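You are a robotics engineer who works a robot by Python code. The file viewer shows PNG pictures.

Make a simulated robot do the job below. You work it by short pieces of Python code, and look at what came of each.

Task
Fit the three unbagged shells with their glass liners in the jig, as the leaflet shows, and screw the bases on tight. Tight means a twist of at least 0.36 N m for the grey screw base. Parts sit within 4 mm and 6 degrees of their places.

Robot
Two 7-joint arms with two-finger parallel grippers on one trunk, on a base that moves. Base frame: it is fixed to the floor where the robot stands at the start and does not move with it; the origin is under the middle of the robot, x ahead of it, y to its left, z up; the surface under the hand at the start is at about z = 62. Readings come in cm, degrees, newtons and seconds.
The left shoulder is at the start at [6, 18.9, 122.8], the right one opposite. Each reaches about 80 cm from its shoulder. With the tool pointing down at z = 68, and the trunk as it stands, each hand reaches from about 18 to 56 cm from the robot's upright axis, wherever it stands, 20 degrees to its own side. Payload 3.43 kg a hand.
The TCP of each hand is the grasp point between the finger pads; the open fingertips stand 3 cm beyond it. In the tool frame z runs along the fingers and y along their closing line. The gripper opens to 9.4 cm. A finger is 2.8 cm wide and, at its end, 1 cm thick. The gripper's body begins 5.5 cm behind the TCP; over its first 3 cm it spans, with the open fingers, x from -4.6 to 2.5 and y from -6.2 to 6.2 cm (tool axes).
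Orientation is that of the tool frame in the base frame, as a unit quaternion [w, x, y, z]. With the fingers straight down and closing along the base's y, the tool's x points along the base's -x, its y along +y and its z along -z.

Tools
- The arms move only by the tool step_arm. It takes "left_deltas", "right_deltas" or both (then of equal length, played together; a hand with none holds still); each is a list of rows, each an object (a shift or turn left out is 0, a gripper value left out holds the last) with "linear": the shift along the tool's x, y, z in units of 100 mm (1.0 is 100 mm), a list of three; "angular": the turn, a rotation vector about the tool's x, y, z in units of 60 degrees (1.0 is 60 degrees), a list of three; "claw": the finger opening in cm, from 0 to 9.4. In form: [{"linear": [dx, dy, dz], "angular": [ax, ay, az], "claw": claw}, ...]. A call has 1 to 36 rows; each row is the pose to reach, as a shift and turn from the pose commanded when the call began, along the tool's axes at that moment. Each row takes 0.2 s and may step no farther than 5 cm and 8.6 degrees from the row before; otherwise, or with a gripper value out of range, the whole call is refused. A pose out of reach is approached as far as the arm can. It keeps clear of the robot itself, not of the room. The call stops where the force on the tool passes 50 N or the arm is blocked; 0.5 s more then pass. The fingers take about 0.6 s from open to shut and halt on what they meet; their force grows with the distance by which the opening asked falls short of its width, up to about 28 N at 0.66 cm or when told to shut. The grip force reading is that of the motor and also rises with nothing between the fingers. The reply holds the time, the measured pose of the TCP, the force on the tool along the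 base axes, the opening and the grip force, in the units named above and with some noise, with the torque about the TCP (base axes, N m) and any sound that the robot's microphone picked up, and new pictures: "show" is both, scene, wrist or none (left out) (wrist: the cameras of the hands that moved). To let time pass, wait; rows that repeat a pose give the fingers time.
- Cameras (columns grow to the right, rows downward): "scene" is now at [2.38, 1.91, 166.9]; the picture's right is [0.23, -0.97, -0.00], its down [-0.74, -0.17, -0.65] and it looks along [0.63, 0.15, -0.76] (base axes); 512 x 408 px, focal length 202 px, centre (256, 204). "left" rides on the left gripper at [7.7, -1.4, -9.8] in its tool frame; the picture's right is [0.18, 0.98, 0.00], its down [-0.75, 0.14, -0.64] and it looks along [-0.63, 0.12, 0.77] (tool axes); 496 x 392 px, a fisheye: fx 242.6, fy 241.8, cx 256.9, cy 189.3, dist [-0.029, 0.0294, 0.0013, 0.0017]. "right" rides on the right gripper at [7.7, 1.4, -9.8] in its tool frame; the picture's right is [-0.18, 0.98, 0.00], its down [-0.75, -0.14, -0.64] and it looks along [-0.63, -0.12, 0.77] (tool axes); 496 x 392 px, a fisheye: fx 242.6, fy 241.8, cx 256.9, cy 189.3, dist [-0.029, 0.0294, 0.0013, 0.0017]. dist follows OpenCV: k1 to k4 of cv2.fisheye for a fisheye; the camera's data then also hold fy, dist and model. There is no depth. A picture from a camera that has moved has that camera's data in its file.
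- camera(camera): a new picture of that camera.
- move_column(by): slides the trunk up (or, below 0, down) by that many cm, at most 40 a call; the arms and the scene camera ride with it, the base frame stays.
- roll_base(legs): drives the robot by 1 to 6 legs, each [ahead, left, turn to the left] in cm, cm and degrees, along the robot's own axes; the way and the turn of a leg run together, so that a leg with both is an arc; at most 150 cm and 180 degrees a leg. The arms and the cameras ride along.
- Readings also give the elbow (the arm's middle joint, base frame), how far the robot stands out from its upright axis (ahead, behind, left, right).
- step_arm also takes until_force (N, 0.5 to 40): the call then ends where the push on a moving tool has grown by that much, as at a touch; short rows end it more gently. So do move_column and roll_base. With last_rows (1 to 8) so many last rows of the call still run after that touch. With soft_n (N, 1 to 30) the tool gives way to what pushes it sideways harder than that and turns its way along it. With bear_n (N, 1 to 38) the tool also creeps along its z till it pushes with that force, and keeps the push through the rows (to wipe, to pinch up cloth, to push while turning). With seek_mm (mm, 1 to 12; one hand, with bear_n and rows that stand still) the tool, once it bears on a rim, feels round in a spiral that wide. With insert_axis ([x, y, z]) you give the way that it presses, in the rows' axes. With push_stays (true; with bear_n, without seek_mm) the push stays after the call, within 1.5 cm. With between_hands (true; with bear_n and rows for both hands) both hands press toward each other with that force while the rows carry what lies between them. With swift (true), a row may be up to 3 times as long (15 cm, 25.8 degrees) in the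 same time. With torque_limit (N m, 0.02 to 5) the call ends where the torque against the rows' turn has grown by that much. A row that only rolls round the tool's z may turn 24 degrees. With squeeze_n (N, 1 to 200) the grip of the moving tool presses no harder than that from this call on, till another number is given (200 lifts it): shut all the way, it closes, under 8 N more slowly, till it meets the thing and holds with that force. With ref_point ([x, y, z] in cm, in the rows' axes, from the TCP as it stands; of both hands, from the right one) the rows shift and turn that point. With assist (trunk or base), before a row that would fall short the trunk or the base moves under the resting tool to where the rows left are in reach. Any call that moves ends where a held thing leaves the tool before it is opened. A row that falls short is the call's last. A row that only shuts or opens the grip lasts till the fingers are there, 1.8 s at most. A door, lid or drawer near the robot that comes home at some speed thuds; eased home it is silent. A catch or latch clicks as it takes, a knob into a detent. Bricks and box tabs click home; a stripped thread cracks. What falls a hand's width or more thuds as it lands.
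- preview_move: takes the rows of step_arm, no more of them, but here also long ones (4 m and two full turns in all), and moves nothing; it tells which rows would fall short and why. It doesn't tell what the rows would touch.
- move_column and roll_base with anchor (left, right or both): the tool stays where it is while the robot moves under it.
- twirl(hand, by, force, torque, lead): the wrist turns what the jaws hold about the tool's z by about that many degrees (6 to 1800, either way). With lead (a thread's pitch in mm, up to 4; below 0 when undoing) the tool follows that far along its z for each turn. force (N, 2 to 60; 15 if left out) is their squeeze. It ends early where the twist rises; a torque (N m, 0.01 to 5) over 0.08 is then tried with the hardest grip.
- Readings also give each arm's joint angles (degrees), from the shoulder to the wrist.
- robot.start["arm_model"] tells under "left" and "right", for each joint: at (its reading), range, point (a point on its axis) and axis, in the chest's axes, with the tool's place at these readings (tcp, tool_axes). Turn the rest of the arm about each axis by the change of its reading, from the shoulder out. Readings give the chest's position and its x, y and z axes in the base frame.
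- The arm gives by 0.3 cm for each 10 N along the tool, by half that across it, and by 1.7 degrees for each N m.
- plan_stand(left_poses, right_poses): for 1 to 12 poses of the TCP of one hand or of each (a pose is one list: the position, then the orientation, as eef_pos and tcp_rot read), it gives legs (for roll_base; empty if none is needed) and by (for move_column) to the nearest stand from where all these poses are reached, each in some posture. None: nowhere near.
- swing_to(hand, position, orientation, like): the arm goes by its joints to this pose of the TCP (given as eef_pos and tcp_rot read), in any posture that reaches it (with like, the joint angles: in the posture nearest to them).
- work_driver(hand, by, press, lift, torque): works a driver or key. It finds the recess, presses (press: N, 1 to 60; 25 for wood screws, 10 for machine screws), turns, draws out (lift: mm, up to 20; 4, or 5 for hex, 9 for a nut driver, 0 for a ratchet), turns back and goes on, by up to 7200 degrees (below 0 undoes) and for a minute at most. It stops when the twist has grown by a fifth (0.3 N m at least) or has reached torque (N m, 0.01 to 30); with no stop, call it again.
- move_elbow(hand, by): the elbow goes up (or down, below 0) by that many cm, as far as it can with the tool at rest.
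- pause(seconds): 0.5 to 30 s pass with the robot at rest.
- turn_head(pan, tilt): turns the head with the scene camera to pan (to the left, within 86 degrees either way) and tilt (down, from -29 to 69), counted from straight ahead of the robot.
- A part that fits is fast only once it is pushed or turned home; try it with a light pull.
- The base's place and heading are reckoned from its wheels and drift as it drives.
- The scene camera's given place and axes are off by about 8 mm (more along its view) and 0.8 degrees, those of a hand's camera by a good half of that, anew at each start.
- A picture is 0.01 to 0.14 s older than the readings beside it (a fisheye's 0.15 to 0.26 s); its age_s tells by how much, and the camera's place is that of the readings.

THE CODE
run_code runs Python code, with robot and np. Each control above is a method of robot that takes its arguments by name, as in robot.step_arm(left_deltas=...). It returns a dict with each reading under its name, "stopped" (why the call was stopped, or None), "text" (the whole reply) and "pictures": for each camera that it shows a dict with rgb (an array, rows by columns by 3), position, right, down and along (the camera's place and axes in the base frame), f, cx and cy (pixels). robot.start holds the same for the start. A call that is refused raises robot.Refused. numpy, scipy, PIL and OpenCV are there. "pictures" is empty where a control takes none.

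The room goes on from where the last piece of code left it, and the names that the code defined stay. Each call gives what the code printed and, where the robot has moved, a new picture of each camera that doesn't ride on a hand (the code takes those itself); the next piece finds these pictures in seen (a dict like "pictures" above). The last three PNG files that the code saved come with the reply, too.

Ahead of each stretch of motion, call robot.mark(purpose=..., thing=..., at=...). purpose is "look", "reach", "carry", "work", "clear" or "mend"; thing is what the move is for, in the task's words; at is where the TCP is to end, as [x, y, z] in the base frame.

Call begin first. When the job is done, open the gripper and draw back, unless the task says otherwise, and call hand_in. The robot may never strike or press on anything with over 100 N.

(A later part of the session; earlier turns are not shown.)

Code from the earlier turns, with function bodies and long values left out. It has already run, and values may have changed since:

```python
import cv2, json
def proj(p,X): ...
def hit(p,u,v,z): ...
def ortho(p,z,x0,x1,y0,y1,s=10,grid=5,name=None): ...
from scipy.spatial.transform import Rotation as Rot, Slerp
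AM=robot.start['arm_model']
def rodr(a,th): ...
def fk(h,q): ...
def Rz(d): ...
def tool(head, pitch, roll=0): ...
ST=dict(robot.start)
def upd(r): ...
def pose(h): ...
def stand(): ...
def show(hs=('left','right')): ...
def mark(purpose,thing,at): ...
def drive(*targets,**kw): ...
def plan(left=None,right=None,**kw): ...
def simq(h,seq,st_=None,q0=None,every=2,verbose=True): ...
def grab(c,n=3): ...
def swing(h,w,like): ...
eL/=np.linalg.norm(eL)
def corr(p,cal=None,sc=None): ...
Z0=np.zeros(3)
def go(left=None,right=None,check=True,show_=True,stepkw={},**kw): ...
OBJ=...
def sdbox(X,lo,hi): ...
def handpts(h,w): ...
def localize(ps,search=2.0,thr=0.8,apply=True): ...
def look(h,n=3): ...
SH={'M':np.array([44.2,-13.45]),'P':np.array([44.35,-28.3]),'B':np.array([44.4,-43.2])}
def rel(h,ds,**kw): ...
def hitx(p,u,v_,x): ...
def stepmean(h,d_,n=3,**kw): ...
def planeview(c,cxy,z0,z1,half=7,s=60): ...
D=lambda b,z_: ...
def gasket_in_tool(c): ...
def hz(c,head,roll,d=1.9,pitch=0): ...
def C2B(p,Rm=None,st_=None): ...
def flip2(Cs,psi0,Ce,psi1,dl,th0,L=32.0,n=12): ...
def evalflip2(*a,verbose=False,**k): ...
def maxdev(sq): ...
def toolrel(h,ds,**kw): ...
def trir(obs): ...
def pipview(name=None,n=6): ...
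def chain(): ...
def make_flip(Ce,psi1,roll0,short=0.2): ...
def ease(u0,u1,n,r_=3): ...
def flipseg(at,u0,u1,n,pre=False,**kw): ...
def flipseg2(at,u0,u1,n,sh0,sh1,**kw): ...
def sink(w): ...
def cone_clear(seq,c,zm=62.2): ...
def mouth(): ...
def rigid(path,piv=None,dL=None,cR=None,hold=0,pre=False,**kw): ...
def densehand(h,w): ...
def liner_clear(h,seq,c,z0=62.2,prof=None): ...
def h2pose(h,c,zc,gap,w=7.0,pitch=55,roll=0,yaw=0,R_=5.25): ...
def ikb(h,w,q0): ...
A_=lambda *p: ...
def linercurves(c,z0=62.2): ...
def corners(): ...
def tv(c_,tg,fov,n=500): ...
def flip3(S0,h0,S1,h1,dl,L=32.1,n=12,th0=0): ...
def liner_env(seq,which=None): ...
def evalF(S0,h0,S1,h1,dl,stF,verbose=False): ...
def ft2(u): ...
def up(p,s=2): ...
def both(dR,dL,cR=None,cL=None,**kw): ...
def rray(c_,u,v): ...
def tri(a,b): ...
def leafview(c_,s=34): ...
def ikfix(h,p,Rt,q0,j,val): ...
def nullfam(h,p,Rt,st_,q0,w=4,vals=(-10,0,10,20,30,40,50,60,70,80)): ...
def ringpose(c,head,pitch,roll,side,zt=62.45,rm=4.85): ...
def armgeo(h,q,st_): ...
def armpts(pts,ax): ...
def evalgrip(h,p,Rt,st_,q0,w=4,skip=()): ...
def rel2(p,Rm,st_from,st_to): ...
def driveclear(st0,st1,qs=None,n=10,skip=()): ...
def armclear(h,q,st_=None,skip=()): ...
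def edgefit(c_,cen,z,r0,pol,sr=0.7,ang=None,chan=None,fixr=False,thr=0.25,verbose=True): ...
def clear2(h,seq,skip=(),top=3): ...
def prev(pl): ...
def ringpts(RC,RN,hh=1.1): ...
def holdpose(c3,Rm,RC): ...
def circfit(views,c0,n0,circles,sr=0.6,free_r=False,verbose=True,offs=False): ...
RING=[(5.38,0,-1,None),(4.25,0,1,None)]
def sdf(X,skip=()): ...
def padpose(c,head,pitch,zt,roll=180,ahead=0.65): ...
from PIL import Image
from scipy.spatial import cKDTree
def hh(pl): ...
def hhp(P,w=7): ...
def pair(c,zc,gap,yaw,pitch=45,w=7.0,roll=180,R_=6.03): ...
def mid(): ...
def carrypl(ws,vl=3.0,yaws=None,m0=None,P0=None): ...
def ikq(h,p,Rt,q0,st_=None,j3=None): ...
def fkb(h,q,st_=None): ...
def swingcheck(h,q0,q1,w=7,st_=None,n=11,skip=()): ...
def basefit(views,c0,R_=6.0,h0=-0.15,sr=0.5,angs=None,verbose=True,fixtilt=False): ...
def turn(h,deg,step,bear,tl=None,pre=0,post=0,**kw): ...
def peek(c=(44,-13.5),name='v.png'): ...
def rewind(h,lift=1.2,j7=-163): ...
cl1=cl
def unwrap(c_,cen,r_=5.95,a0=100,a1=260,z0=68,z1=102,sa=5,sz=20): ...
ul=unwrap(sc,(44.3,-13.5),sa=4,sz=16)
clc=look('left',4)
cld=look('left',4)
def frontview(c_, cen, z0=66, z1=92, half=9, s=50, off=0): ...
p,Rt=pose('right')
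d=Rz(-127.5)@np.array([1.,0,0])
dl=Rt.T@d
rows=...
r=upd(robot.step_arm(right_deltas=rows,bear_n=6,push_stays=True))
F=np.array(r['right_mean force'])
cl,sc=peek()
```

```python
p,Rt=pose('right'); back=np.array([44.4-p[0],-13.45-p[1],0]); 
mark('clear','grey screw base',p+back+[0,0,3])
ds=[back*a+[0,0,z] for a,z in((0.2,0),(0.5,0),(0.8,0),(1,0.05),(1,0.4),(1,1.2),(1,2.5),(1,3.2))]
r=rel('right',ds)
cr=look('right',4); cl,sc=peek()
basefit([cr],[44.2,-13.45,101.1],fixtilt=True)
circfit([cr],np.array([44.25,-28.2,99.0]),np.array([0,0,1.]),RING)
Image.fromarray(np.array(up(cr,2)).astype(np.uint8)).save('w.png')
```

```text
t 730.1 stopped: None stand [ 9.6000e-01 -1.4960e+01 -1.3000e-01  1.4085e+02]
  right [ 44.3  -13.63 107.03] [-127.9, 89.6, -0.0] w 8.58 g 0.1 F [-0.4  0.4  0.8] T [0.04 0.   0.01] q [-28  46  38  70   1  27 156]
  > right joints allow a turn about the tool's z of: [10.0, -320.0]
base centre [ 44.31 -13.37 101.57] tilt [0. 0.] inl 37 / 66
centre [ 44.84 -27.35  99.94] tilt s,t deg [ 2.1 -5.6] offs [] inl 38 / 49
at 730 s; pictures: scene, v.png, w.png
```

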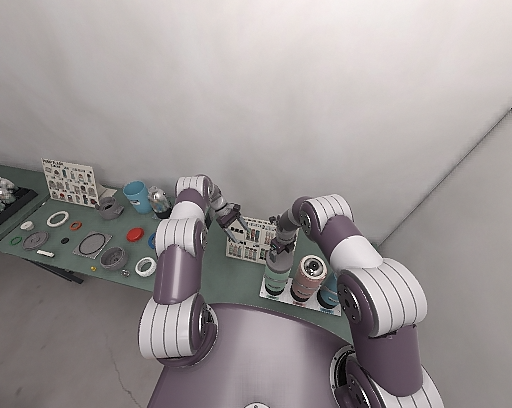

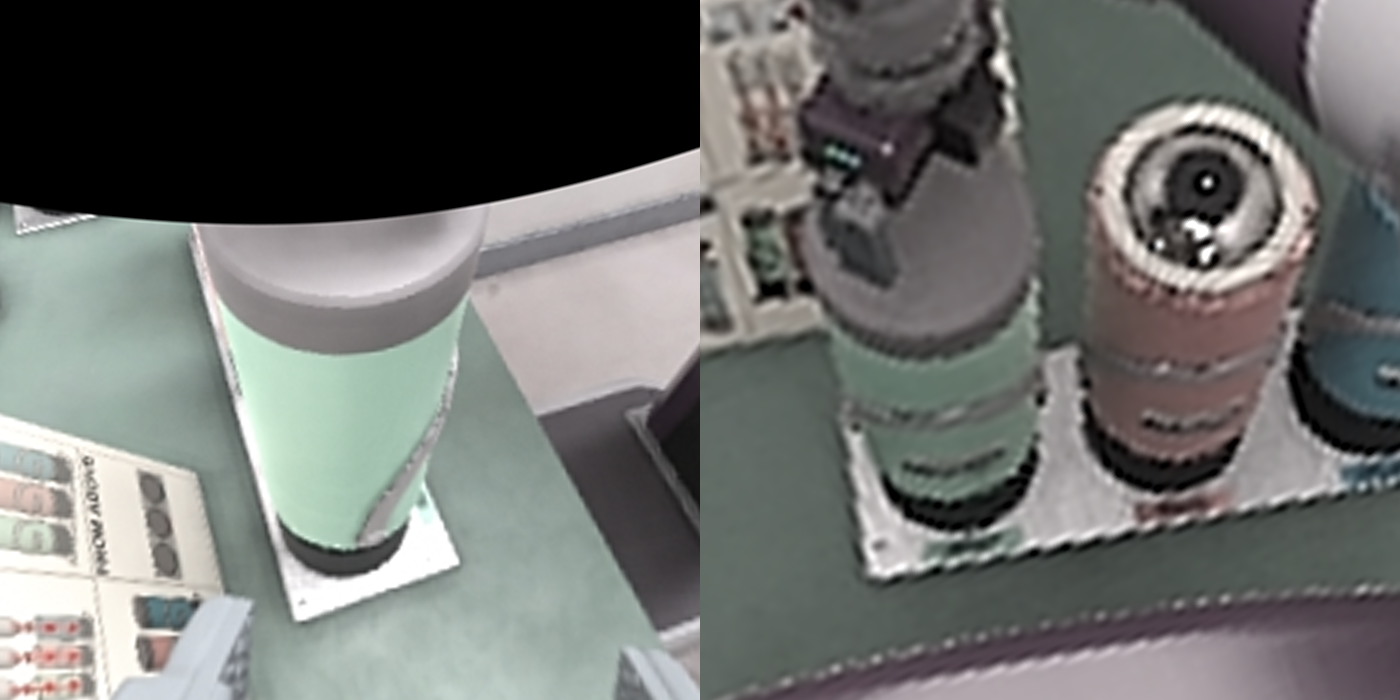

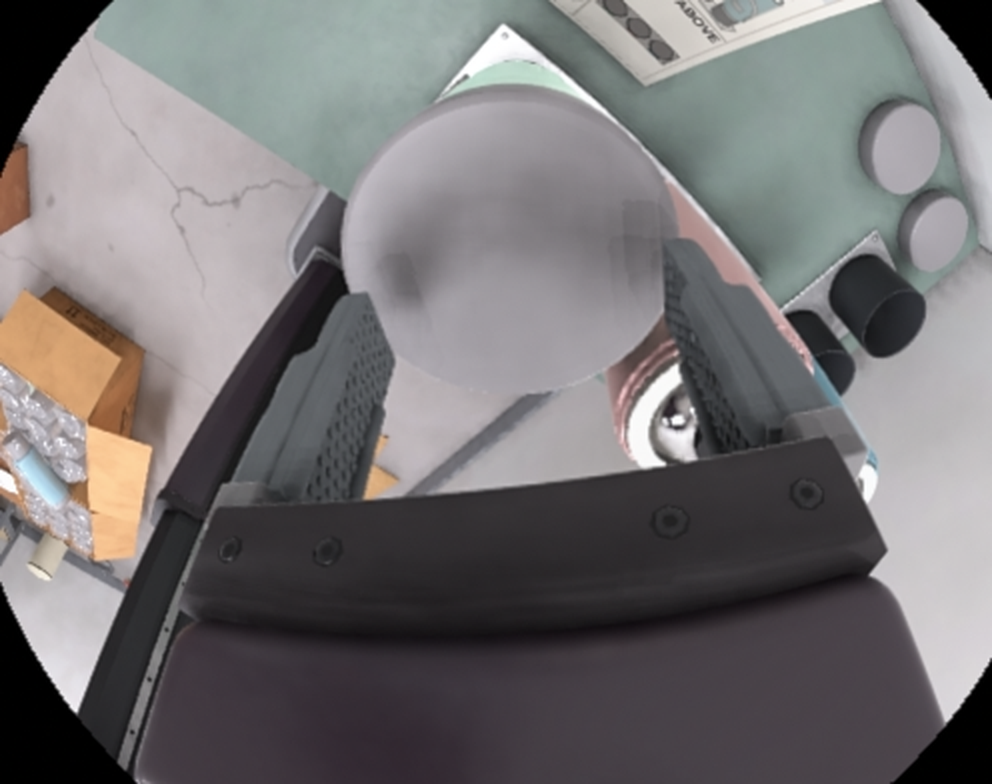

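```python
OBJ['base1']=(44.3,-13.45,6.05,97,101.3)
for h in ('left',):
    q=np.array([0,60,0,90,0,20,0.]); p,R_,pts,ax=fk(h,q); print(pts.round(1),ax.round(2),p.round(1))
    q=np.array([0,60,40,90,0,20,0.]); p,R_,pts,ax=fk(h,q); print(pts.round(1),ax.round(2),p.round(1))
print(AM['left']['range'])
sc=corr(grab('scene',12),sc=Z0)
Image.fromarray(frontview(sc,np.array([44.3,-13.5]),z0=50,z1=80,s=30)).save('u.png')
```

```text
[[  5.9  18.9 -10. ]
 [  5.9  18.9   0. ]
 [ 19.6  18.9   8. ]
 [ 35.1  18.9  13. ]
 [ 42.4  18.9   7.2]
 [ 51.6  18.9  -8.7]
 [ 52.9  18.9 -15.6]] [[-0.    0.    1.  ]
 [ 0.    1.   -0.  ]
 [ 0.    1.   -0.  ]
 [ 0.    1.   -0.  ]
 [-0.5  -0.    0.87]
 [-0.    1.    0.  ]
 [-0.17 -0.    0.98]] [ 55.2  18.9 -28.9]
[[  5.9  18.9 -10. ]
 [  5.9  18.9   0. ]
 [ 19.6  18.9   8. ]
 [ 34.6  18.9   1.8]
 [ 36.6  18.9  -7.3]
 [ 33.4  18.9 -25.4]
 [ 29.9  18.9 -31.5]] [[-0.    0.    1.  ]
 [ 0.    1.   -0.  ]
 [ 0.    1.   -0.  ]
 [ 0.    1.   -0.  ]
 [ 0.17 -0.    0.99]
 [ 0.    1.    0.  ]
 [ 0.5  -0.    0.87]] [ 23.2  18.9 -43.2]
[[-129.0, 129.0], [-18.0, 155.0], [-26.0, 95.0], [2.0, 147.0], [-164.0, 164.0], [-115.0, 55.0], [-172.0, 172.0]]
view azimuth 178.9591716282848
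at 730 s; pictures: u.png
```

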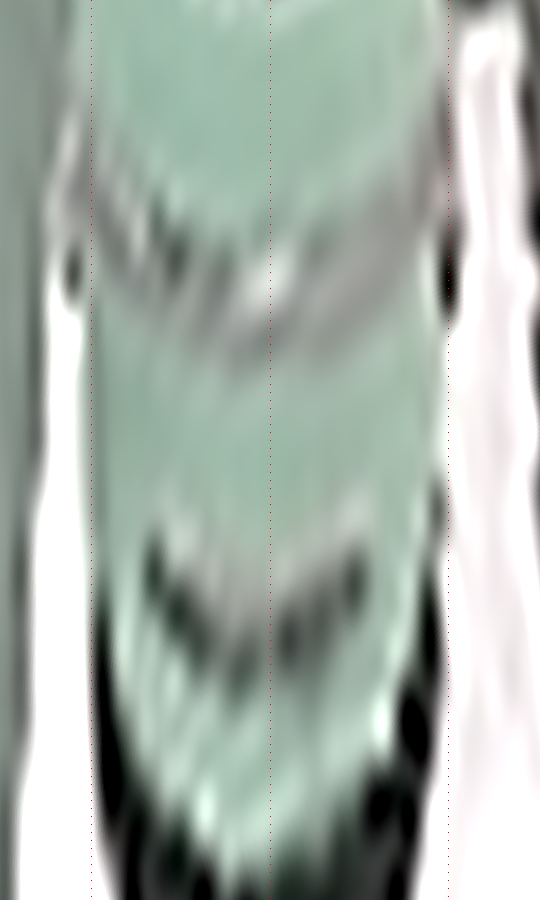

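```python
_q=np.array([0,60,0,90,0,20,0.]); _p,_R,_pts,_ax=fk('left',_q)
L1=np.linalg.norm(_pts[2]-_pts[1]); L2=np.linalg.norm(_pts[3]-_pts[2]); L3=np.linalg.norm(_pts[5]-_pts[3]); LW=np.linalg.norm(_p-_pts[5])
el=lambda v:np.degrees(np.arctan2(v[2],v[0]))
o1=el(_pts[2]-_pts[1])-30; o2=el(_pts[3]-_pts[2])-30; o3=el(_pts[5]-_pts[3])+60
R00={h:fk(h,np.array([0,60,0,90,0,0,0.]))[1] for h in('left','right')}
print(L1,L2,L3,LW,o1,o2,o3,R00['left'].round(2),R00['right'].round(2))
def aik(h,p,Rt,st_,j3,br):
    """closed-form joints; br=+1/-1 wrist branch"""
    Rr=Rz(st_[2]); c=np.array([st_[0],st_[1],st_[3]]); pc=Rr.T@(p-c); Rc=Rr.T@Rt; W=pc-LW*Rc[:,2]-[5.9,18.9 if h=='left' else -18.9,0]
    j1=np.degrees(np.arctan2(W[1],W[0])); r_=np.hypot(W[0],W[1]); D=np.hypot(r_,W[2])
    e=L1*np.exp(1j*np.radians(o1))+L2*np.exp(1j*np.radians(o2-j3)); A=abs(e)
    cs=(A*A+D*D-L3*L3)/(2*A*D); over=D-(A+L3)
    al=np.arctan2(W[2],r_)+np.arccos(np.clip(cs,-1,1)); j2=90-np.degrees(al-np.angle(e))
    f=(r_+1j*W[2])-A*np.exp(1j*al); j4=90-j2-j3+o3-np.degrees(np.angle(f))
    Rf=Rz(j1)@rodr([0,1,0],np.radians(j2+j3+j4-150))@R00[h]; M_=Rf.T@Rc
    return np.array([j1,j2,j3,j4]),M_,over
for h in('left','right'):
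    q=np.array([10,50,20,70,30,25,40.]); p,R_=fkb(h,q); a,M_,ov=aik(h,p,R_,stand(),20,1); print(a.round(1),Rot.from_matrix(M_).as_euler('ZYZ',degrees=True).round(1),ov)
```

```text
15.871008159534165 16.261036252342592 27.26800499437689 20.500009729015446 0.08506140365017956 -12.26442541985299 7.364108386566777 [[-0.87 -0.    0.5 ]
 [-0.    1.    0.  ]
 [-0.5  -0.   -0.87]] [[-0.87 -0.    0.5 ]
 [-0.    1.    0.  ]
 [-0.5   0.   -0.87]]
[10.  49.9 20.  70.2] [-30.1  25.  -40. ] -9.48341548621405
[-10.   49.9  20.   70.2] [30.1 25.  39.9] -9.484135480649577
at 730 s; pictures: none, as the robot has not moved
```

```python
from scipy.optimize import differential_evolution
import time
def aq(h,p,Rt,st_,j3,br):
    a,M_,ov=aik(h,p,Rt,st_,j3,br)
    b=np.degrees(np.arccos(np.clip(M_[2,2],-1,1))); e1=np.degrees(np.arctan2(M_[1,2],M_[0,2])); e3=np.degrees(np.arctan2(M_[2,1],-M_[2,0]))
    if br<0: b=-b; e1+=180; e3+=180
    wrap=lambda x:(x+180)%360-180
    if h=='left': return np.r_[a,wrap(-e1),b,wrap(-e3)],ov
    return np.r_[-a[0],a[1:],wrap(e1),b,wrap(e3)],ov
def armX(h,q,st_):
    az=np.radians(st_[2]+(q[0] if h=='left' else -q[0])); u=np.array([np.cos(az),np.sin(az),0]); S=Rz(st_[2])@np.array([5.9,18.9 if h=='left' else -18.9,0])+[st_[0],st_[1],st_[3]]
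    d=lambda e:u*np.cos(np.radians(e))+np.array([0,0,np.sin(np.radians(e))])
    A=S+L1*d(90-q[1]+o1); B=A+L2*d(90-q[1]-q[2]+o2); W=B+L3*d(90-q[1]-q[2]-q[3]+o3)
    pts=np.array([S-[0,0,10],S,A,B,B,W]); ax=np.zeros((5,3)); ax[4]=d(90-q[1]-q[2]-q[3])
    return armpts(pts,ax)
def mkobs(skip=()):
    O=np.array([v for k,v in OBJ.items() if k not in skip],float); return O
def fsd(X,O,table=False):
    a=np.hypot(X[:,None,0]-O[:,0],X[:,None,1]-O[:,1])-O[:,2]; b=np.maximum(O[:,3]-X[:,None,2],X[:,None,2]-O[:,4])
    d=(np.hypot(np.maximum(a,0),np.maximum(b,0))+np.minimum(np.maximum(a,b),0)).min(1)
    Y=(X-[55.8,0,62.3])@np.array([eL[2],0,-eL[0]])
    return np.minimum.reduce([d,87.3-X[:,0],X[:,1]+78.5,np.maximum(sdbox(X,(55.5,-21.8,60),(74.5,21.2,89)),-Y)])
HP={h:handpts(h,7) for h in('left','right')}; WP=np.array([[0,0,z] for z in(-14,-17,-20.5)])
def hand_eval(h,P,st_,O,j3s=(-10,5,20,35,50,65),brs=(1,-1)):
    p,Rm=P; hc=min(fsd(HP[h]@Rm.T+p,O).min(),fsd(WP@Rm.T+p,O).min()-4.1); best=(-99,None)
    rg=np.array(AM[h]['range'])
    for j3 in j3s:
        q,ov=aq(h,p,Rm,st_,j3,brs[0]); X,r_=armX(h,q,st_); ac=min((fsd(X,O)-r_).min(),(-ov-0.6)*4)
        for br in brs:
            if br!=brs[0]: q,ov=aq(h,p,Rm,st_,j3,br)
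            m=np.minimum(q-rg[:,0],rg[:,1]-q).min(); s_=min(ac,(m-3)*1.0,(abs(q[5])-8))
            if s_>best[0]: best=(s_,q)
    return min(hc,best[0]),hc,best[0],best[1]
def pair2(c,zc,gap,yaw,pl_,pr_,rl,rr,w=7.0):
    return {'left':h2pose('left',c,zc,gap,w=w,pitch=pl_,roll=rl,yaw=yaw,R_=6.03),'right':h2pose('right',c,zc,gap,w=w,pitch=pr_,roll=rr,yaw=yaw,R_=6.03)}
O2=mkobs(('base2',))
def cost(x,rl,rr,O=O2,verbose=False):
    sb,tb,yaw,pl_,pr_,s_,t_,hd,ch=x; st_=(s_,t_,hd,ch); P=pair2((sb,tb),64.1,0.8,yaw,pl_,pr_,rl,rr)
    E={h:hand_eval(h,P[h],st_,O) for h in P}
    hh_=min(cKDTree(HP['left']@P['left'][1].T+P['left'][0]).query(HP['right']@P['right'][1].T+P['right'][0])[0].min(),6)
    if verbose:
        print(np.round(x,1),'hh',round(hh_,1))
        for h in E: print('   ',h,np.round(E[h][1:3],1),E[h][3].round().astype(int))
    return -min(E['left'][0],E['right'][0],hh_-1)
t0=time.time(); print(cost([65,-46,0,70,70,19,-44,0,112],0,0,verbose=True),time.time()-t0)
```

```text
[ 65 -46   0  70  70  19 -44   0 112] hh 6
    left [2.5 5. ] [  -8   90  -10   90   70   21 -150]
    right [-1.7  8.9] [  -3   89  -10   91   67   22 -153]
1.675463487708413 0.0186004638671875
at 730 s; pictures: none, as the robot has not moved
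```

```python
def opt(rl,rr,bounds,seed=0,O=O2,pen=0.0,it=25,tmax=25):
    t0=time.time()
    f=lambda x:cost(x,rl,rr,O)+pen*x[8]
    r=differential_evolution(f,bounds,popsize=8,maxiter=it,seed=seed,polish=False,callback=lambda xk,convergence:time.time()-t0>tmax)
    print(rl,rr,round(-cost(r.x,rl,rr,O,verbose=True),2)); return r.x
bd=[(59,72),(-50.5,-34),(-50,40),(55,88),(55,88),(12,19),(-45,-30),(-30,30),(100,122)]
xa=opt(0,0,bd,it=60); xb=opt(0,180,bd,it=60)
```

```text
[ 67.2 -39.4  33.5  87.1  84.2  17.4 -31.6  -1.1 110.3] hh 6
    left [3.9 4.7] [-26  86 -10  87   5  15 -35]
    right [7. 5.] [  -5   86    5   56    8   37 -127]
0 0 3.93
[ 64.7 -38.7  26.8  78.9  76.6  17.6 -41.5 -11.7 104.1] hh 4.9
    left [2.9 3.8] [  4  63   5 114 -47 -13  -9]
    right [4.  4.3] [-24  80   5  55  18  45  62]
0 180 2.93
at 730 s; pictures: none, as the robot has not moved
```

```python
def pushpose(c,az,pitch,beta=0,w=7.0,gap=0.0,zlow=62.7,roll=180,R_=6.03,ztop=65.2):
    """V of the two fingers behind the disc, pushing toward azimuth az. pitch<90: tips lean toward the disc; beta: lean about the push line"""
    u=Rz(az)@np.array([1.,0,0]); Rm=rodr(u,np.radians(beta))@tool(az,pitch,roll)
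    tips=np.array([[x,y,3.0] for x in(-1.35,1.35) for y in(-w/2-1,-w/2,w/2,w/2+1)])@Rm.T
    z=zlow-tips[:,2].min(); xs=1.35 if roll==180 else -1.35; E=[]
    for y in(-w/2,w/2):
        a=Rm@[xs,y,3.0]+[0,0,z]
        if pitch>90: a=a+Rm[:,2]*((ztop-a[2])/Rm[2,2])
        E.append(a)
    m=(E[0]+E[1])/2; hw=np.linalg.norm((E[0]-E[1])[:2])/2; a=np.sqrt(R_**2-hw**2)+gap
    return np.r_[np.array(c[:2])-a*u[:2]-m[:2],z],Rm,max(E[0][2],E[1][2])
B2=np.array([78.3,-47.8]); B3=np.array([78.3,-63.3])
O3=mkobs(('base2','base3'))
def beststart(c,azs,st_,O,verbose=False):
    best=(-99,)
    for az in azs:
        for pitch,beta in((90,0),(90,10),(90,-10),(100,10),(100,-10),(110,0),(110,10),(110,-10)):
            p,Rm,zt=pushpose(c,az,pitch,beta,gap=0.8)
            W=p-20.5*Rm[:,2]; S=Rz(st_[2])@np.array([5.9,-18.9,0])+[st_[0],st_[1],st_[3]]
            if np.linalg.norm(W-S)>58.5: continue
            e=hand_eval('right',(p,Rm),st_,O,j3s=(-12,0,15),brs=(1,))
            s_=min(e[1]+1.5,e[2])
            if s_>best[0]: best=(round(s_,1),az,pitch,beta,round(e[1],1),round(e[2],1),e[3].round().astype(int))
    return best
for st_ in((18.5,-44,0,104),(18.5,-44,0,110),(18.5,-42,-11,104),(18.5,-42,15,110),(18.5,-36,0,108),(18.5,-32,0,110),(18.5,-36,15,110)):
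    print(st_,beststart(B2,(100,120,140),st_,O2),beststart(B3,(92,105),st_,O3))
```

```text
(18.5, -44, 0, 104) (np.float64(2.2), 100, 90, -10, np.float64(0.7), np.float64(7.7), array([-8, 81,  0, 60,  1, 29, 88])) (np.float64(3.9), 92, 90, -10, np.float64(2.8), np.float64(3.9), array([ 9, 80,  0, 64,  4, 26, 76]))
(18.5, -44, 0, 110) (np.float64(2.2), 100, 90, -10, np.float64(0.7), np.float64(7.7), array([ -8,  98, -12,  54,   1,  29,  88])) (np.float64(3.9), 92, 90, -10, np.float64(2.8), np.float64(3.9), array([ 9, 85, 15, 41,  4, 29, 76]))
(18.5, -42, -11, 104) (np.float64(2.2), 100, 90, -10, np.float64(0.7), np.float64(3.8), array([-17,  95, -12,  46,   1,  41,  86])) (np.float64(3.9), 92, 90, -10, np.float64(2.8), np.float64(3.9), array([ -2,  93, -12,  51,   3,  38,  76]))
(18.5, -42, 15, 110) (np.float64(2.3), 100, 90, 0, np.float64(0.8), np.float64(3.7), array([10, 86, 15, 40,  0, 39, 85])) (np.float64(4.0), 92, 110, 0, np.float64(2.5), np.float64(4.9), array([ 20,  97, -12,  63, -36,  35, 113]))
(18.5, -36, 0, 108) (np.float64(2.2), 100, 90, -10, np.float64(0.7), np.float64(6.2), array([ 1, 82, 15, 44,  4, 30, 76])) (np.float64(3.9), 92, 90, -10, np.float64(2.8), np.float64(3.9), array([ 17,  96, -12,  55,   6,  32,  66]))
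(18.5, -32, 0, 110) (np.float64(2.2), 100, 90, -10, np.float64(0.7), np.float64(4.9), array([ 5, 92,  0, 49,  5, 29, 70])) (np.float64(3.7), 92, 100, -10, np.float64(2.2), np.float64(4.5), array([ 17, 101, -12,  47, -12,  31,  81]))
(18.5, -36, 15, 110) (np.float64(2.3), 100, 90, 0, np.float64(0.8), np.float64(3.7), array([ 17,  97, -12,  60,   0,  36,  78])) (np.float64(4.0), 92, 110, 0, np.float64(2.5), np.float64(4.9), array([ 27,  98, -12,  58, -35,  36, 105]))
at 730 s; pictures: none, as the robot has not moved
```

```python
bd=[(59,72),(-50.5,-34),(-30,45),(55,92),(55,88),(14,18.8),(-44,-31),(-14,18),(98,114)]
xs_=[opt(0,180,bd,seed=1,it=80,pen=0.05,tmax=20),opt(0,180,bd,seed=2,it=80,pen=0.2,tmax=20)]
```

```text
[ 70.9 -45.3  30.9  75.2  81.2  18.7 -40.8   2.3 101.9] hh 4.5
    left [5.7 4.8] [-19  57  20  83  48  13 -88]
    right [3.8 6.2] [-3 74  5 62 12 43 56]
0 180 3.51
[ 67.2 -39.7  31.9  88.9  62.3  17.7 -40.3  -0.1  99.7] hh 6
    left [4.  4.6] [-17  51  20  88   2  20 -43]
    right [4.  4.1] [  -5   74   20   39 -153  -64 -133]
0 180 3.95
at 730 s; pictures: none, as the robot has not moved
```

```python
for sb,tb in((78.3,-47.8),(70,-42),(68,-43)):
    bd=[(sb,sb+.01),(tb,tb+.01),(5,60),(55,88),(60,90),(15,18.8),(-44,-33),(-10,20),(99,102)]
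    opt(0,180,bd,seed=1,it=70,tmax=14)
```

```text
[ 78.3 -47.8  13.9  63.9  73.4  18.5 -43.7   0.8 101.1] hh 6
    left [ 3.9 -0.6] [  -8   69   20   52   43   37 -103]
    right [-0.6 -1. ] [  -1   96  -10   34 -162  -65 -111]
0 180 -1.0
[ 70.  -42.   30.1  83.   69.   17.6 -39.4   5.3 101.5] hh 5.9
    left [3.7 4. ] [-22  58  20  74  12  23 -54]
    right [4.  3.9] [   3   78    5   54 -157  -55 -133]
0 180 3.72
[ 68.  -43.   35.4  84.8  70.2  18.6 -40.7   7.  101.5] hh 5.2
    left [3.9 4.2] [-26  56  20  82  10  18 -44]
    right [3.7 4.5] [  3  81 -10  75  23  48  41]
0 180 3.69
at 730 s; pictures: none, as the robot has not moved
```

```python
PK=np.array([69.7,-43.0]); YW=31; SD=(18.3,-40.3,4,101.5)
def linkrep(h,P,st_,br,j3s=(-15,0,10,20,30,40,50),O=None):
    O=O2 if O is None else O
    print(h,'hand',min((round(float(d.min()),1),k) for k,d in sdf(HP[h]@P[1].T+P[0],('table','base2')).items()))
    for j3 in j3s:
        q,ov=aq(h,P[0],P[1],st_,j3,br); X,r_=armX(h,q,st_); d=fsd(X,O)-r_
        print('   ',q.round().astype(int),'slack',round(-ov,1),'sh/up1/up2/el/fore',[round(float(d[a:b].min()),1) for a,b in((0,5),(5,12),(12,19),(19,21),(21,33))])
for pl_,pr_ in((80,76),(76,78)):
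    P=pair2(PK,63.8,0,YW,pl_,pr_,0,180); print(pl_,pr_,hhp(P))
    for h in P: linkrep(h,P[h],SD,1)
print(beststart(B2,(110,121,135),SD,O2),beststart(B3,(92,105),SD,O3))
```

```text
80 76 3.3
left hand (4.9, 'leafback')
    [-22  75 -15 100  27  15 -67] slack 13.4 sh/up1/up2/el/fore [8.9, 1.8, 1.3, 7.1, 5.5]
    [-22  67   0  92  26  15 -67] slack 13.2 sh/up1/up2/el/fore [8.9, 3.8, 2.9, 7.0, 5.4]
    [-22  62  10  86  25  16 -65] slack 12.8 sh/up1/up2/el/fore [8.9, 4.9, 3.7, 6.6, 5.2]
    [-22  57  20  79  23  17 -63] slack 12.1 sh/up1/up2/el/fore [8.9, 6.0, 4.4, 6.0, 4.7]
    [-22  53  30  72  21  19 -61] slack 11.2 sh/up1/up2/el/fore [8.9, 7.0, 4.4, 5.2, 4.1]
    [-22  48  40  64  18  21 -58] slack 10.1 sh/up1/up2/el/fore [8.9, 7.8, 3.9, 4.2, 3.4]
    [-22  45  50  55  16  24 -56] slack 8.8 sh/up1/up2/el/fore [8.9, 8.5, 2.9, 3.0, 2.5]
right hand (4.1, 'rack3')
    [ -2  83 -15  75  18  44  51] slack 6.5 sh/up1/up2/el/fore [6.0, 4.1, 4.1, 9.1, 7.4]
    [-2 76  0 67 18 44 51] slack 6.3 sh/up1/up2/el/fore [6.0, 5.3, 5.1, 9.0, 7.4]
    [-2 72 10 61 18 45 52] slack 5.9 sh/up1/up2/el/fore [6.0, 6.2, 5.5, 8.6, 7.4]
    [-2 67 20 53 17 47 53] slack 5.3 sh/up1/up2/el/fore [6.0, 7.0, 5.8, 8.0, 7.4]
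    [-2 64 30 44 17 50 54] slack 4.4 sh/up1/up2/el/fore [6.0, 7.8, 5.7, 7.1, 7.4]
    [-2 61 40 33 16 53 55] slack 3.2 sh/up1/up2/el/fore [6.0, 8.3, 5.1, 6.1, 7.4]
    [-2 60 50 19 15 58 56] slack 1.9 sh/up1/up2/el/fore [6.0, 8.5, 4.2, 4.9, 7.1]
76 78 3.6
left hand (4.2, 'leafback')
    [-20  74 -15 103  51  12 -93] slack 14.4 sh/up1/up2/el/fore [8.9, 1.9, 1.4, 7.3, 5.1]
    [-20  67   0  95  50  12 -91] slack 14.2 sh/up1/up2/el/fore [8.9, 3.9, 3.0, 7.1, 5.0]
    [-20  62  10  89  47  13 -88] slack 13.8 sh/up1/up2/el/fore [8.9, 5.0, 3.8, 6.8, 4.8]
    [-20  57  20  82  43  14 -84] slack 13.1 sh/up1/up2/el/fore [8.9, 6.1, 4.5, 6.2, 4.3]
    [-20  52  30  75  38  15 -79] slack 12.2 sh/up1/up2/el/fore [8.9, 7.1, 4.7, 5.4, 3.8]
    [-20  48  40  67  33  17 -74] slack 11.1 sh/up1/up2/el/fore [8.9, 7.9, 4.2, 4.5, 3.0]
    [-20  44  50  58  29  20 -69] slack 9.7 sh/up1/up2/el/fore [8.9, 8.5, 3.3, 3.4, 2.1]
right hand (4.1, 'rack3')
    [ -3  83 -15  77  17  42  53] slack 6.9 sh/up1/up2/el/fore [6.0, 4.1, 4.0, 9.1, 7.8]
    [-3 75  0 69 16 42 53] slack 6.7 sh/up1/up2/el/fore [6.0, 5.3, 5.1, 8.9, 7.8]
    [-3 71 10 62 16 43 54] slack 6.3 sh/up1/up2/el/fore [6.0, 6.2, 5.6, 8.5, 7.8]
    [-3 67 20 55 16 45 54] slack 5.6 sh/up1/up2/el/fore [6.0, 7.1, 5.8, 7.9, 7.8]
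    [-3 63 30 46 15 47 55] slack 4.7 sh/up1/up2/el/fore [6.0, 7.9, 5.7, 7.0, 7.8]
    [-3 60 40 35 14 51 56] slack 3.6 sh/up1/up2/el/fore [6.0, 8.4, 5.2, 6.0, 7.8]
    [-3 59 50 22 13 55 58] slack 2.3 sh/up1/up2/el/fore [6.0, 8.7, 4.2, 4.7, 7.1]
(np.float64(1.5), 110, 90, -10, np.float64(-0.0), np.float64(6.0), array([ 1, 70, 15, 54,  5, 32, 69])) (np.float64(4.0), 92, 110, 0, np.float64(2.5), np.float64(4.9), array([  9,  88, -12,  62, -29,  44, 105]))
at 730 s; pictures: none, as the robot has not moved
```

```python
for yw,pl_,pr_ in((31,70,80),(27,68,80),(27,72,76),(20,68,80)):
    P=pair2(PK,63.8,0,yw,pl_,pr_,180,0); print('==',yw,pl_,pr_,hhp(P))
    linkrep('left',P['left'],SD,-1,j3s=(0,15,30)); linkrep('right',P['right'],SD,1,j3s=(0,15,30))
for nm,c,az,pitch,sk in(('b2',B2,95,90,'base2'),('b2',B2,100,100,'base2'),('b2',B2,110,105,'base2'),('b3',B3,92,105,'base3'),('b3',B3,92,112,'base3')):
    p,Rm,zt=pushpose(c,az,pitch,0,w=9.4,gap=0.5,roll=0); X=handpts('right',9.4)@Rm.T+p
    q,ov=aq('right',p,Rm,SD,10,1); XA,r_=armX('right',q,SD)
    print(nm,az,pitch,p.round(1),sorted((round(float(d.min()),1),k) for k,d in sdf(X,('table',sk,'base2')).items())[:2],q.round().astype(int),round(-ov,1),round((fsd(XA,O3)-r_).min(),1))
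```

```text
== 31 70 80 4.8
left hand (4.7, 'leafback')
    [ -18   67    0   99  -90  -14 -133] slack 15.4 sh/up1/up2/el/fore [8.9, 3.8, 3.0, 7.1, 4.5]
    [ -18   60   15   89  -96  -14 -127] slack 14.7 sh/up1/up2/el/fore [8.9, 5.6, 4.2, 6.6, 4.0]
    [ -18   52   30   79 -107  -15 -116] slack 13.5 sh/up1/up2/el/fore [8.9, 7.1, 4.7, 5.6, 3.2]
right hand (4.8, 'rack3')
    [  -4   74    0   70   14   40 -124] slack 7.1 sh/up1/up2/el/fore [6.0, 5.3, 5.1, 8.8, 8.2]
    [  -4   68   15   60   14   42 -124] slack 6.4 sh/up1/up2/el/fore [6.0, 6.7, 5.8, 8.1, 8.2]
    [  -4   62   30   48   13   45 -123] slack 5.1 sh/up1/up2/el/fore [6.0, 8.0, 5.7, 7.0, 8.2]
== 27 68 80 5.3
left hand (4.1, 'leafback')
    [ -16   68    0   97  -92  -17 -137] slack 15.1 sh/up1/up2/el/fore [8.9, 3.7, 2.8, 7.0, 3.6]
    [ -16   60   15   88  -97  -17 -132] slack 14.4 sh/up1/up2/el/fore [8.9, 5.4, 4.0, 6.4, 3.6]
    [ -16   53   30   78 -105  -18 -123] slack 13.1 sh/up1/up2/el/fore [8.9, 6.8, 4.4, 5.4, 3.4]
right hand (4.3, 'rack3')
    [  -4   73    0   73   15   38 -122] slack 7.7 sh/up1/up2/el/fore [6.0, 5.6, 5.4, 9.2, 8.8]
    [  -4   67   15   63   15   40 -121] slack 7.0 sh/up1/up2/el/fore [6.0, 7.0, 6.2, 8.5, 8.8]
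    [  -4   61   30   51   14   43 -120] slack 5.7 sh/up1/up2/el/fore [6.0, 8.2, 6.2, 7.4, 8.8]
== 27 72 76 5.1
left hand (4.9, 'leafback')
    [ -18   67    0   96 -111  -14 -117] slack 14.4 sh/up1/up2/el/fore [8.9, 3.8, 2.9, 7.0, 4.9]
    [ -18   60   15   86 -116  -15 -111] slack 13.7 sh/up1/up2/el/fore [8.9, 5.5, 4.1, 6.4, 4.5]
    [ -18   53   30   76 -124  -16 -102] slack 12.4 sh/up1/up2/el/fore [8.9, 7.0, 4.5, 5.4, 3.7]
right hand (4.0, 'rack3')
    [  -2   75    0   70   20   42 -127] slack 7.1 sh/up1/up2/el/fore [6.0, 5.6, 5.4, 9.4, 8.1]
    [  -2   68   15   60   19   43 -126] slack 6.4 sh/up1/up2/el/fore [6.0, 6.9, 6.1, 8.7, 8.1]
    [  -2   62   30   47   18   47 -124] slack 5.1 sh/up1/up2/el/fore [6.0, 8.1, 6.2, 7.6, 8.1]
== 20 68 80 5.3
left hand (3.9, 'leafback')
    [ -15   69    0   93 -108  -20 -129] slack 13.7 sh/up1/up2/el/fore [8.9, 3.5, 2.5, 6.8, 2.8]
    [ -15   62   15   84 -112  -20 -124] slack 13.0 sh/up1/up2/el/fore [8.9, 5.1, 3.6, 6.2, 2.8]
    [ -15   54   30   73 -118  -21 -117] slack 11.7 sh/up1/up2/el/fore [8.9, 6.4, 3.9, 5.1, 2.7]
right hand (3.7, 'rack3')
    [  -3   72    0   77   17   34 -118] slack 8.9 sh/up1/up2/el/fore [6.0, 6.0, 5.8, 9.8, 10.0]
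    [  -3   65   15   68   17   36 -117] slack 8.2 sh/up1/up2/el/fore [6.0, 7.4, 6.7, 9.2, 10.0]
    [  -3   59   30   56   16   39 -115] slack 6.9 sh/up1/up2/el/fore [6.0, 8.6, 6.9, 8.1, 10.0]
b2 95 90 [ 78.8 -53.4  65.7] [(2.1, 'wallB'), (3.0, 'base3')] [ -2  77  10  46   0  47 -89] 3.1 4.4
b2 100 100 [ 79.3 -53.2  65.9] [(1.7, 'wallB'), (2.0, 'base3')] [ -6  78  10  44 -13  49 -81] 2.7 2.9
b2 110 105 [ 80.2 -52.9  65.9] [(0.8, 'wallB'), (0.9, 'base3')] [ -8  79  10  43 -20  48 -85] 2.6 2.1
b3 92 105 [ 78.5 -68.8  65.9] [(2.2, 'wallR'), (2.6, 'wallB')] [  9  77  10  48 -21  45 -82] 3.5 4.9
b3 92 112 [ 78.5 -68.7  66. ] [(2.6, 'wallB'), (3.0, 'rack3')] [  6  78  10  48 -31  46 -72] 3.5 5.0
at 730 s; pictures: none, as the robot has not moved
```

```python
st0=stand(); st1=(18.3,-40.3,4,st0[3]); driveclear(st0,st1)
mark('reach','grey screw base',rel2(*pose('right'),st0,st1)[0])
r=drive(st1[:3]); show()
ps=[grab('scene',6),grab('right',4),grab('left',4)]
localize(ps); show()
cl=look('left',3); cr=look('right',3)
Image.fromarray(np.hstack([np.array(up(cl,2)),np.array(up(cr,2))]).astype(np.uint8)).save('w.png')
```

```text
left drive [(6.8, 'hand', 'base1')] [(14.1, 'arm', 'wallB')]
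right drive [(2.8, 'hand', 'base1')] [(13.3, 'arm', 'wallR')]
t 732.8 stopped: None stand [ 18.29 -40.24   3.26 141.02]
  left [ 64.78 -15.63 107.54] [-111.8, 50.1, 179.7] w 6.97 g 0.0 F [0.4 0.7 1. ] T [-0.03 -0.02  0.01] q [  18   73   13   59 -150  -68 -152]
  right [ 61.35 -36.41 107.13] [-124.4, 89.5, -0.0] w 8.58 g 0.0 F [ 0.4 -0.9  0.3] T [0.01 0.01 0.  ] q [-28  45  38  70   1  27 156]
shift [-0.01  0.42  0.24] n [15  2 13] med px 0.36 sd [0.04 0.16 0.14]
t 732.8 stopped: None stand [ 18.45 -39.75   3.5  141.02]
  left [ 64.83 -14.94 107.54] [-111.6, 50.1, 179.7] w 6.97 g 0.0 F [0.4 0.7 1. ] T [-0.03 -0.02  0.01] q [  18   73   13   59 -150  -68 -152]
  right [ 61.49 -35.74 107.13] [-124.2, 89.5, -0.0] w 8.58 g 0.0 F [ 0.4 -0.9  0.3] T [0.01 0.01 0.  ] q [-28  45  38  70   1  27 156]
at 733 s; pictures: scene, w.png
```

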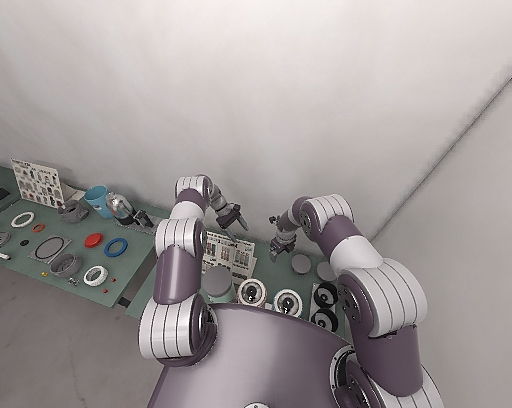

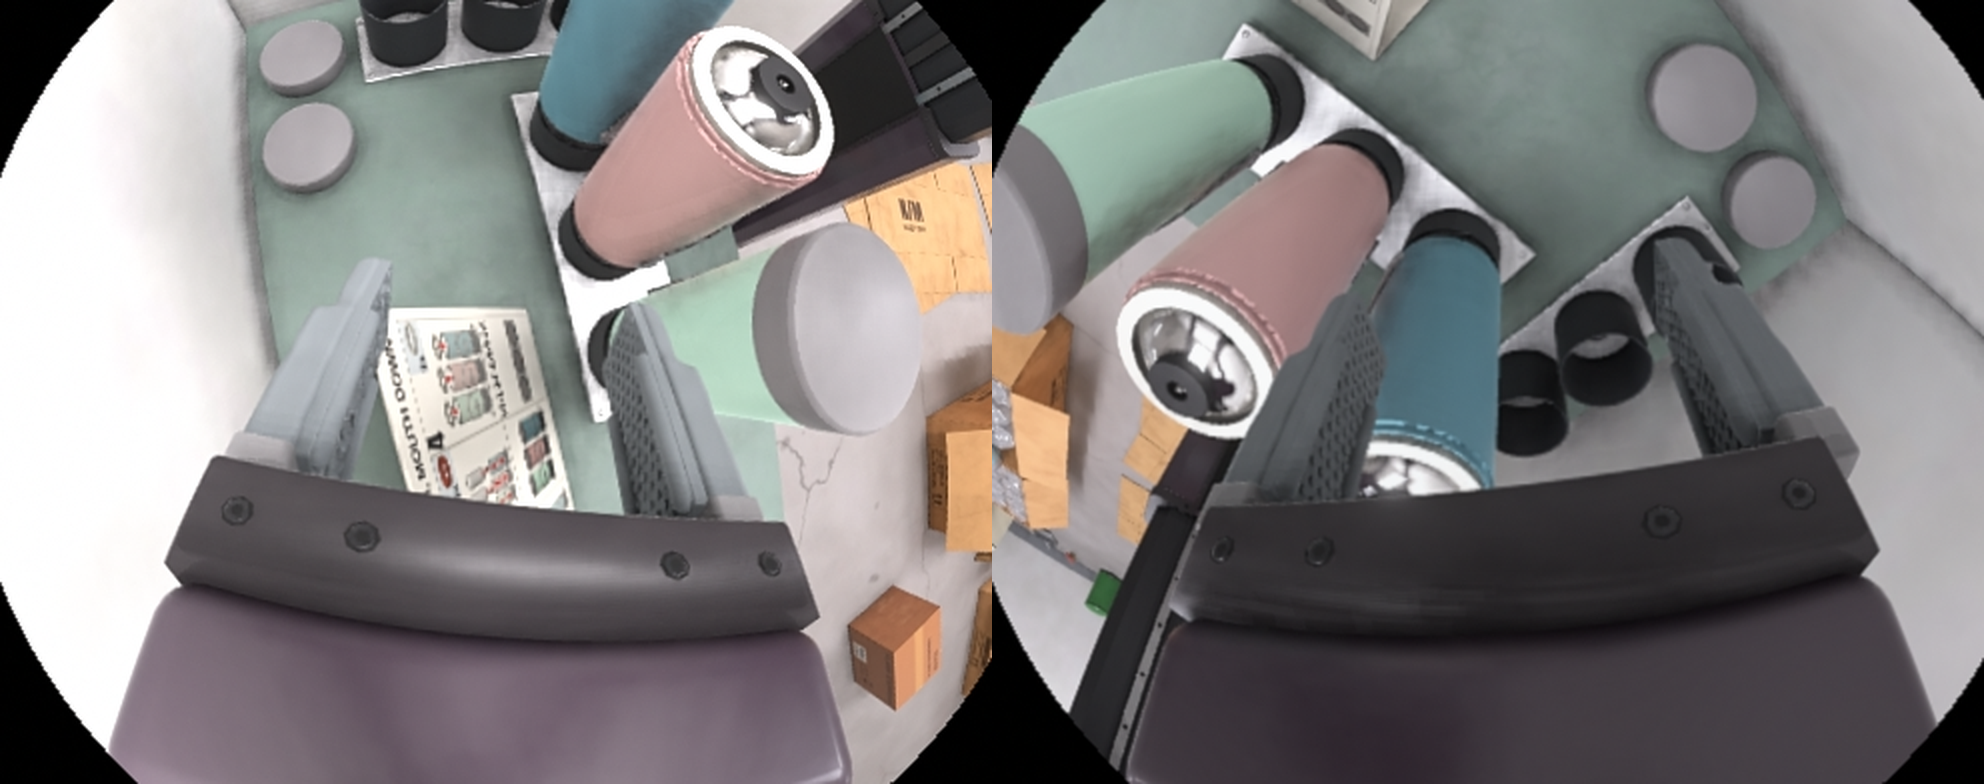

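```python
sc=corr(grab('scene',8),sc=Z0)
for c_ in(cl,cr,sc):
    for b in(B2,B3): edgefit(c_,b,65.3,6.0,-1,sr=1.2,chan=[1,-1,0.3])
for c_ in(cl,cr): circfit([c_],np.array([44.25,-28.2,99.0]),np.array([0,0,1.]),RING)
for c_ in(sc,):
    for k in 'PB': edgefit(c_,SH[k],99,4.25,+1,sr=0.9)
im=ortho(cr,62.3,50,92,-80,-15,s=14,grid=5,name='o.png')
print('leaflet corner',hit(cl,390/2,308/2,89),hit(cl,527/2,308/2,62.3))
```

```text
c [ 78.37 -48.48] r 6.05 inl 67 / 90
c [ 78.2  -64.22] r 6.05 inl 62 / 90
c [ 78.31 -48.09] r 6.02 inl 68 / 90
c [ 78.15 -63.74] r 6.03 inl 62 / 90
c [ 78.17 -47.94] r 6.03 inl 51 / 90
c [ 77.96 -63.6 ] r 6.01 inl 40 / 90
centre [ 44.25 -28.09  99.12] tilt s,t deg [-0.6 -0. ] offs [] inl 137 / 143
centre [ 44.24 -28.16  98.88] tilt s,t deg [-0.5 -0.2] offs [] inl 122 / 133
c [ 43.97 -27.81] r 4.3 inl 77 / 90
c [ 44.05 -42.81] r 4.28 inl 62 / 90
leaflet corner [ 68.979442   -20.48783332  89.        ] [ 55.39641306 -21.28902538  62.3       ]
at 733 s; pictures: o.png
```

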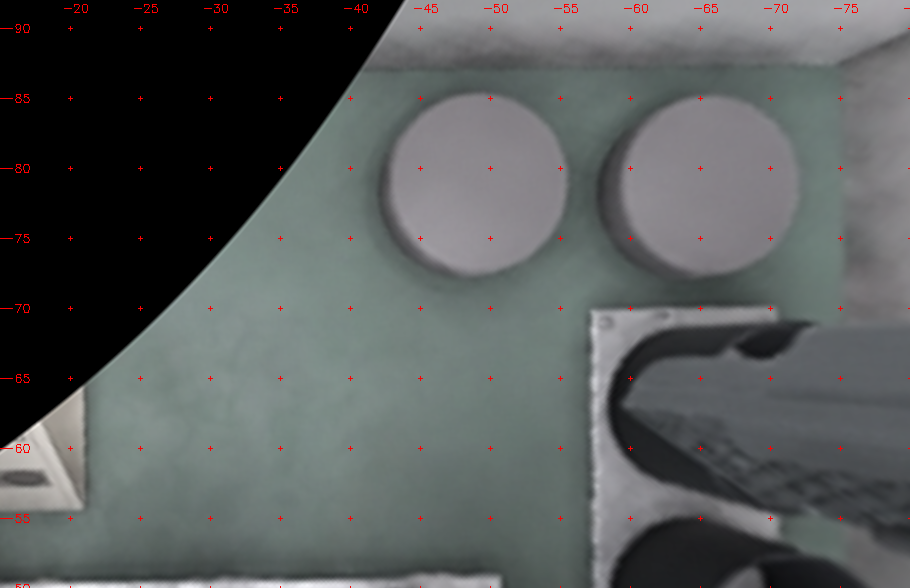

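```python
B2=np.array([78.3,-48.1]); B3=np.array([78.15,-63.7]); OBJ['base2']=(*B2,6.05,62.2,65.4); OBJ['base3']=(*B3,6.05,62.2,65.4)
O2=mkobs(('base2',)); O3=mkobs(('base2','base3'))
st0=stand(); SD=(st0[0],st0[1],st0[2],101.5); DZ=st0[3]-101.5
pS,RS,zt=pushpose(B2,95,90,-6,w=9.4,gap=0.8,roll=0); print(pS,zt)
hovR=(pS+[0,0,DZ+4],RS); qR,ov=aq('right',*hovR,st0,8,1); print(qR.round(),ov)
swingcheck('right',np.array(ST['right_joint angles'],float),qR,9.4,n=9)
PW=pair2(PK,63.8+3+DZ,1.5,29,71,78,180,0)['left']
pl=plan(left=[((63.5,-24,109),tool(-88,60,180)),PW],vl=4); prev(pl); clear2('left',pl['left'])
qL=simq('left',pl['left'],verbose=False)[-1][0]
for d_ in np.linspace(0,DZ,6):
    st_=(st0[0],st0[1],st0[2],st0[3]-d_)
    print(round(d_),[(min((round(float(d.min()),1),k) for k,d in sdf(handpts(h,w)@P_[1].T+P_[0]-[0,0,d_]).items()),armclear(h,q,st_)[0]) for h,P_,q,w in(('left',PW,qL,7),('right',hovR,qR,9.4))])
```

```text
[ 78.5070122  -54.06414908  66.27937793] 63.7870960179836
[ -1.  66.   8.  65.   0.  35. -91.] -6.718777983600731
0.0 [ 61.6 -35.6 107.4] [-124.   90.    0.] (8.8, 'pink') (13.8, 'wallR')
0.1 [ 64.2 -37.1 107.7] [-97.  89.  -0.] (10.7, 'blue') (13.8, 'wallR')
0.2 [ 66.7 -38.8 108. ] [-69.  88.  -0.] (12.5, 'blue') (13.8, 'wallR')
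0.4 [ 69.1 -40.8 108.3] [-42.  88.   0.] (10.8, 'wallB') (13.8, 'wallR')
0.5 [ 71.3 -43.  108.6] [-14.  87.   0.] (10.2, 'wallB') (12.9, 'wallB')
0.6 [ 73.4 -45.5 108.9] [13. 86.  0.] (8.4, 'wallB') (11.1, 'wallB')
0.8 [ 75.3 -48.2 109.2] [40. 86. -0.] (4.9, 'wallB') (9.5, 'wallB')
0.9 [ 77.  -51.  109.5] [  9.  85. -59.] (3.3, 'wallB') (8.1, 'wallB')
1.0 [ 78.5 -54.1 109.9] [  5.  84. -90.] (2.6, 'wallB') (6.9, 'wallB')
10 left hand would fall short: row 9, 10 (row 9: the arm would meet the other arm; short by 1.6 cm and 4.0 degrees; the last pose is in reach with the trunk moved by -35.0 cm; with assist the robot looks for a place from which the rows are in reach)
left clear [(10.4, 'hand', 'base1', 0), (11.5, 'hand', 'mint', 0), (11.5, 'hand', 'pink', 4)] arm [(13.9, 'arm', 'wallB', 0)] ikerr 0.0 margin 16 q [ -16   48   28   86 -114  -15 -112]
0 [((13.7, 'blue'), (20.7, 'base1')), ((2.5, 'wallB'), (6.9, 'wallB'))]
8 [((9.5, 'pink'), (14.9, 'base1')), ((2.5, 'wallB'), (6.9, 'wallB'))]
16 [((6.9, 'pink'), (10.8, 'base1')), ((2.5, 'wallB'), (6.9, 'wallB'))]
24 [((4.9, 'leafback'), (9.1, 'pink')), ((2.5, 'wallB'), (6.9, 'wallB'))]
32 [((3.5, 'leafback'), (6.5, 'pink')), ((2.5, 'wallB'), (6.9, 'wallB'))]
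40 [((3.5, 'leafback'), (3.7, 'leafback')), ((1.5, 'base2'), (6.2, 'rack1'))]
at 733 s; pictures: scene
```

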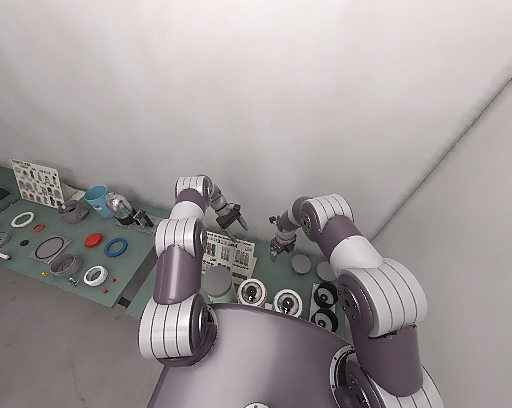

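```python
mark('reach','grey screw base',pS)
pm=(hovR[0]+[-3,0.5,0],RS); qm,_=aq('right',*pm,st0,8,1)
r=swing('right',pm,qm); show()
st0=stand(); DZ=st0[3]-101.5; hovR=(pS+[0,0,DZ+4],RS); PW=pair2(PK,63.8+3+DZ,1.5,29,71,78,180,0)['left']
pr_,Rr_=pose('right')
pl=plan(left=[((63.5,-24,109),tool(-88,60,180)),PW],right=[((pr_+hovR[0])/2,RS,9.0),(hovR[0],RS,9.4)],vl=4); prev(pl); hh(pl)
r=go(left=[((63.5,-24,109),tool(-88,60,180)),PW],right=[((pr_+hovR[0])/2,RS,9.0),(hovR[0],RS,9.4)],vl=4)
st0=stand()
for d_ in np.linspace(0,DZ,6):
    st_=(st0[0],st0[1],st0[2],st0[3]-d_)
    print(round(d_),[(min((round(float(d.min()),1),k) for k,d in sdf(handpts(h,w)@pose(h)[1].T+pose(h)[0]-[0,0,d_]).items()),armclear(h,np.array(ST[h+'_joint angles']),st_)) for h,w in(('left',7),('right',9.4))])
cl=look('left',3); cr=look('right',3)
Image.fromarray(np.hstack([np.array(up(cl,2)),np.array(up(cr,2))]).astype(np.uint8)).save('w.png')
```

```text
t 736.9 stopped: None stand [ 18.4  -39.81   3.51 142.08]
  left [ 64.83 -14.93 107.54] [-111.6, 50.1, 179.7] w 6.97 g 0.0 F [-0.9  0.2  0.2] T [ 0.    0.   -0.03] q [  18   74   12   58 -150  -68 -153]
  right [ 75.62 -53.55 109.72] [4.8, 84.3, -90.5] w 8.58 g 0.0 F [-0.7  0.1  1. ] T [ 0.01 -0.01 -0.02] q [ -2  58  19  68   0  29 -90]
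10 every row is in reach
hand-hand 9.2 at 9 end 9.2
t 740.3 stopped: None stand [ 18.41 -40.05   3.51 142.02]
  left [ 65.42 -35.26 109.82] [-60.9, 71.1, -179.9] w 6.97 g 0.0 F [-0.8 -0.1  0. ] T [-0.04  0.01 -0.04] q [ -16   49   23   89 -111  -15 -116]
  right [ 78.29 -54.13 111.01] [6.5, 83.7, -88.3] w 9.25 g 0.1 F [ 0.8  0.8 -0.6] T [0.01 0.01 0.  ] q [ -1  62  15  61   0  35 -90]
  > left joints allow a turn about the tool's z of: [100.0, -300.0] / right joints allow a turn about the tool's z of: [260.0, -80.0]
0 [((14.2, 'blue'), [(21.1, 'wallB'), (21.6, 'base1')]), ((2.7, 'wallB'), [(7.2, 'wallB'), (13.5, 'wallR')])]
8 [((9.9, 'pink'), [(15.5, 'base1'), (17.1, 'mint')]), ((2.7, 'wallB'), [(7.2, 'wallB'), (13.5, 'wallR')])]
16 [((6.9, 'pink'), [(11.1, 'base1'), (12.1, 'mint')]), ((2.7, 'wallB'), [(7.2, 'wallB'), (13.5, 'wallR')])]
24 [((4.9, 'leafback'), [(9.3, 'pink'), (9.9, 'base1')]), ((2.7, 'wallB'), [(7.2, 'wallB'), (11.9, 'blue')])]
32 [((3.3, 'leafback'), [(6.5, 'pink'), (7.2, 'leafback')]), ((2.7, 'wallB'), [(7.2, 'wallB'), (11.3, 'blueH')])]
41 [((3.3, 'leafback'), [(3.7, 'leafback'), (4.0, 'pink')]), ((1.7, 'base2'), [(6.1, 'rack1'), (7.2, 'wallB')])]
at 740 s; pictures: scene, w.png
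```

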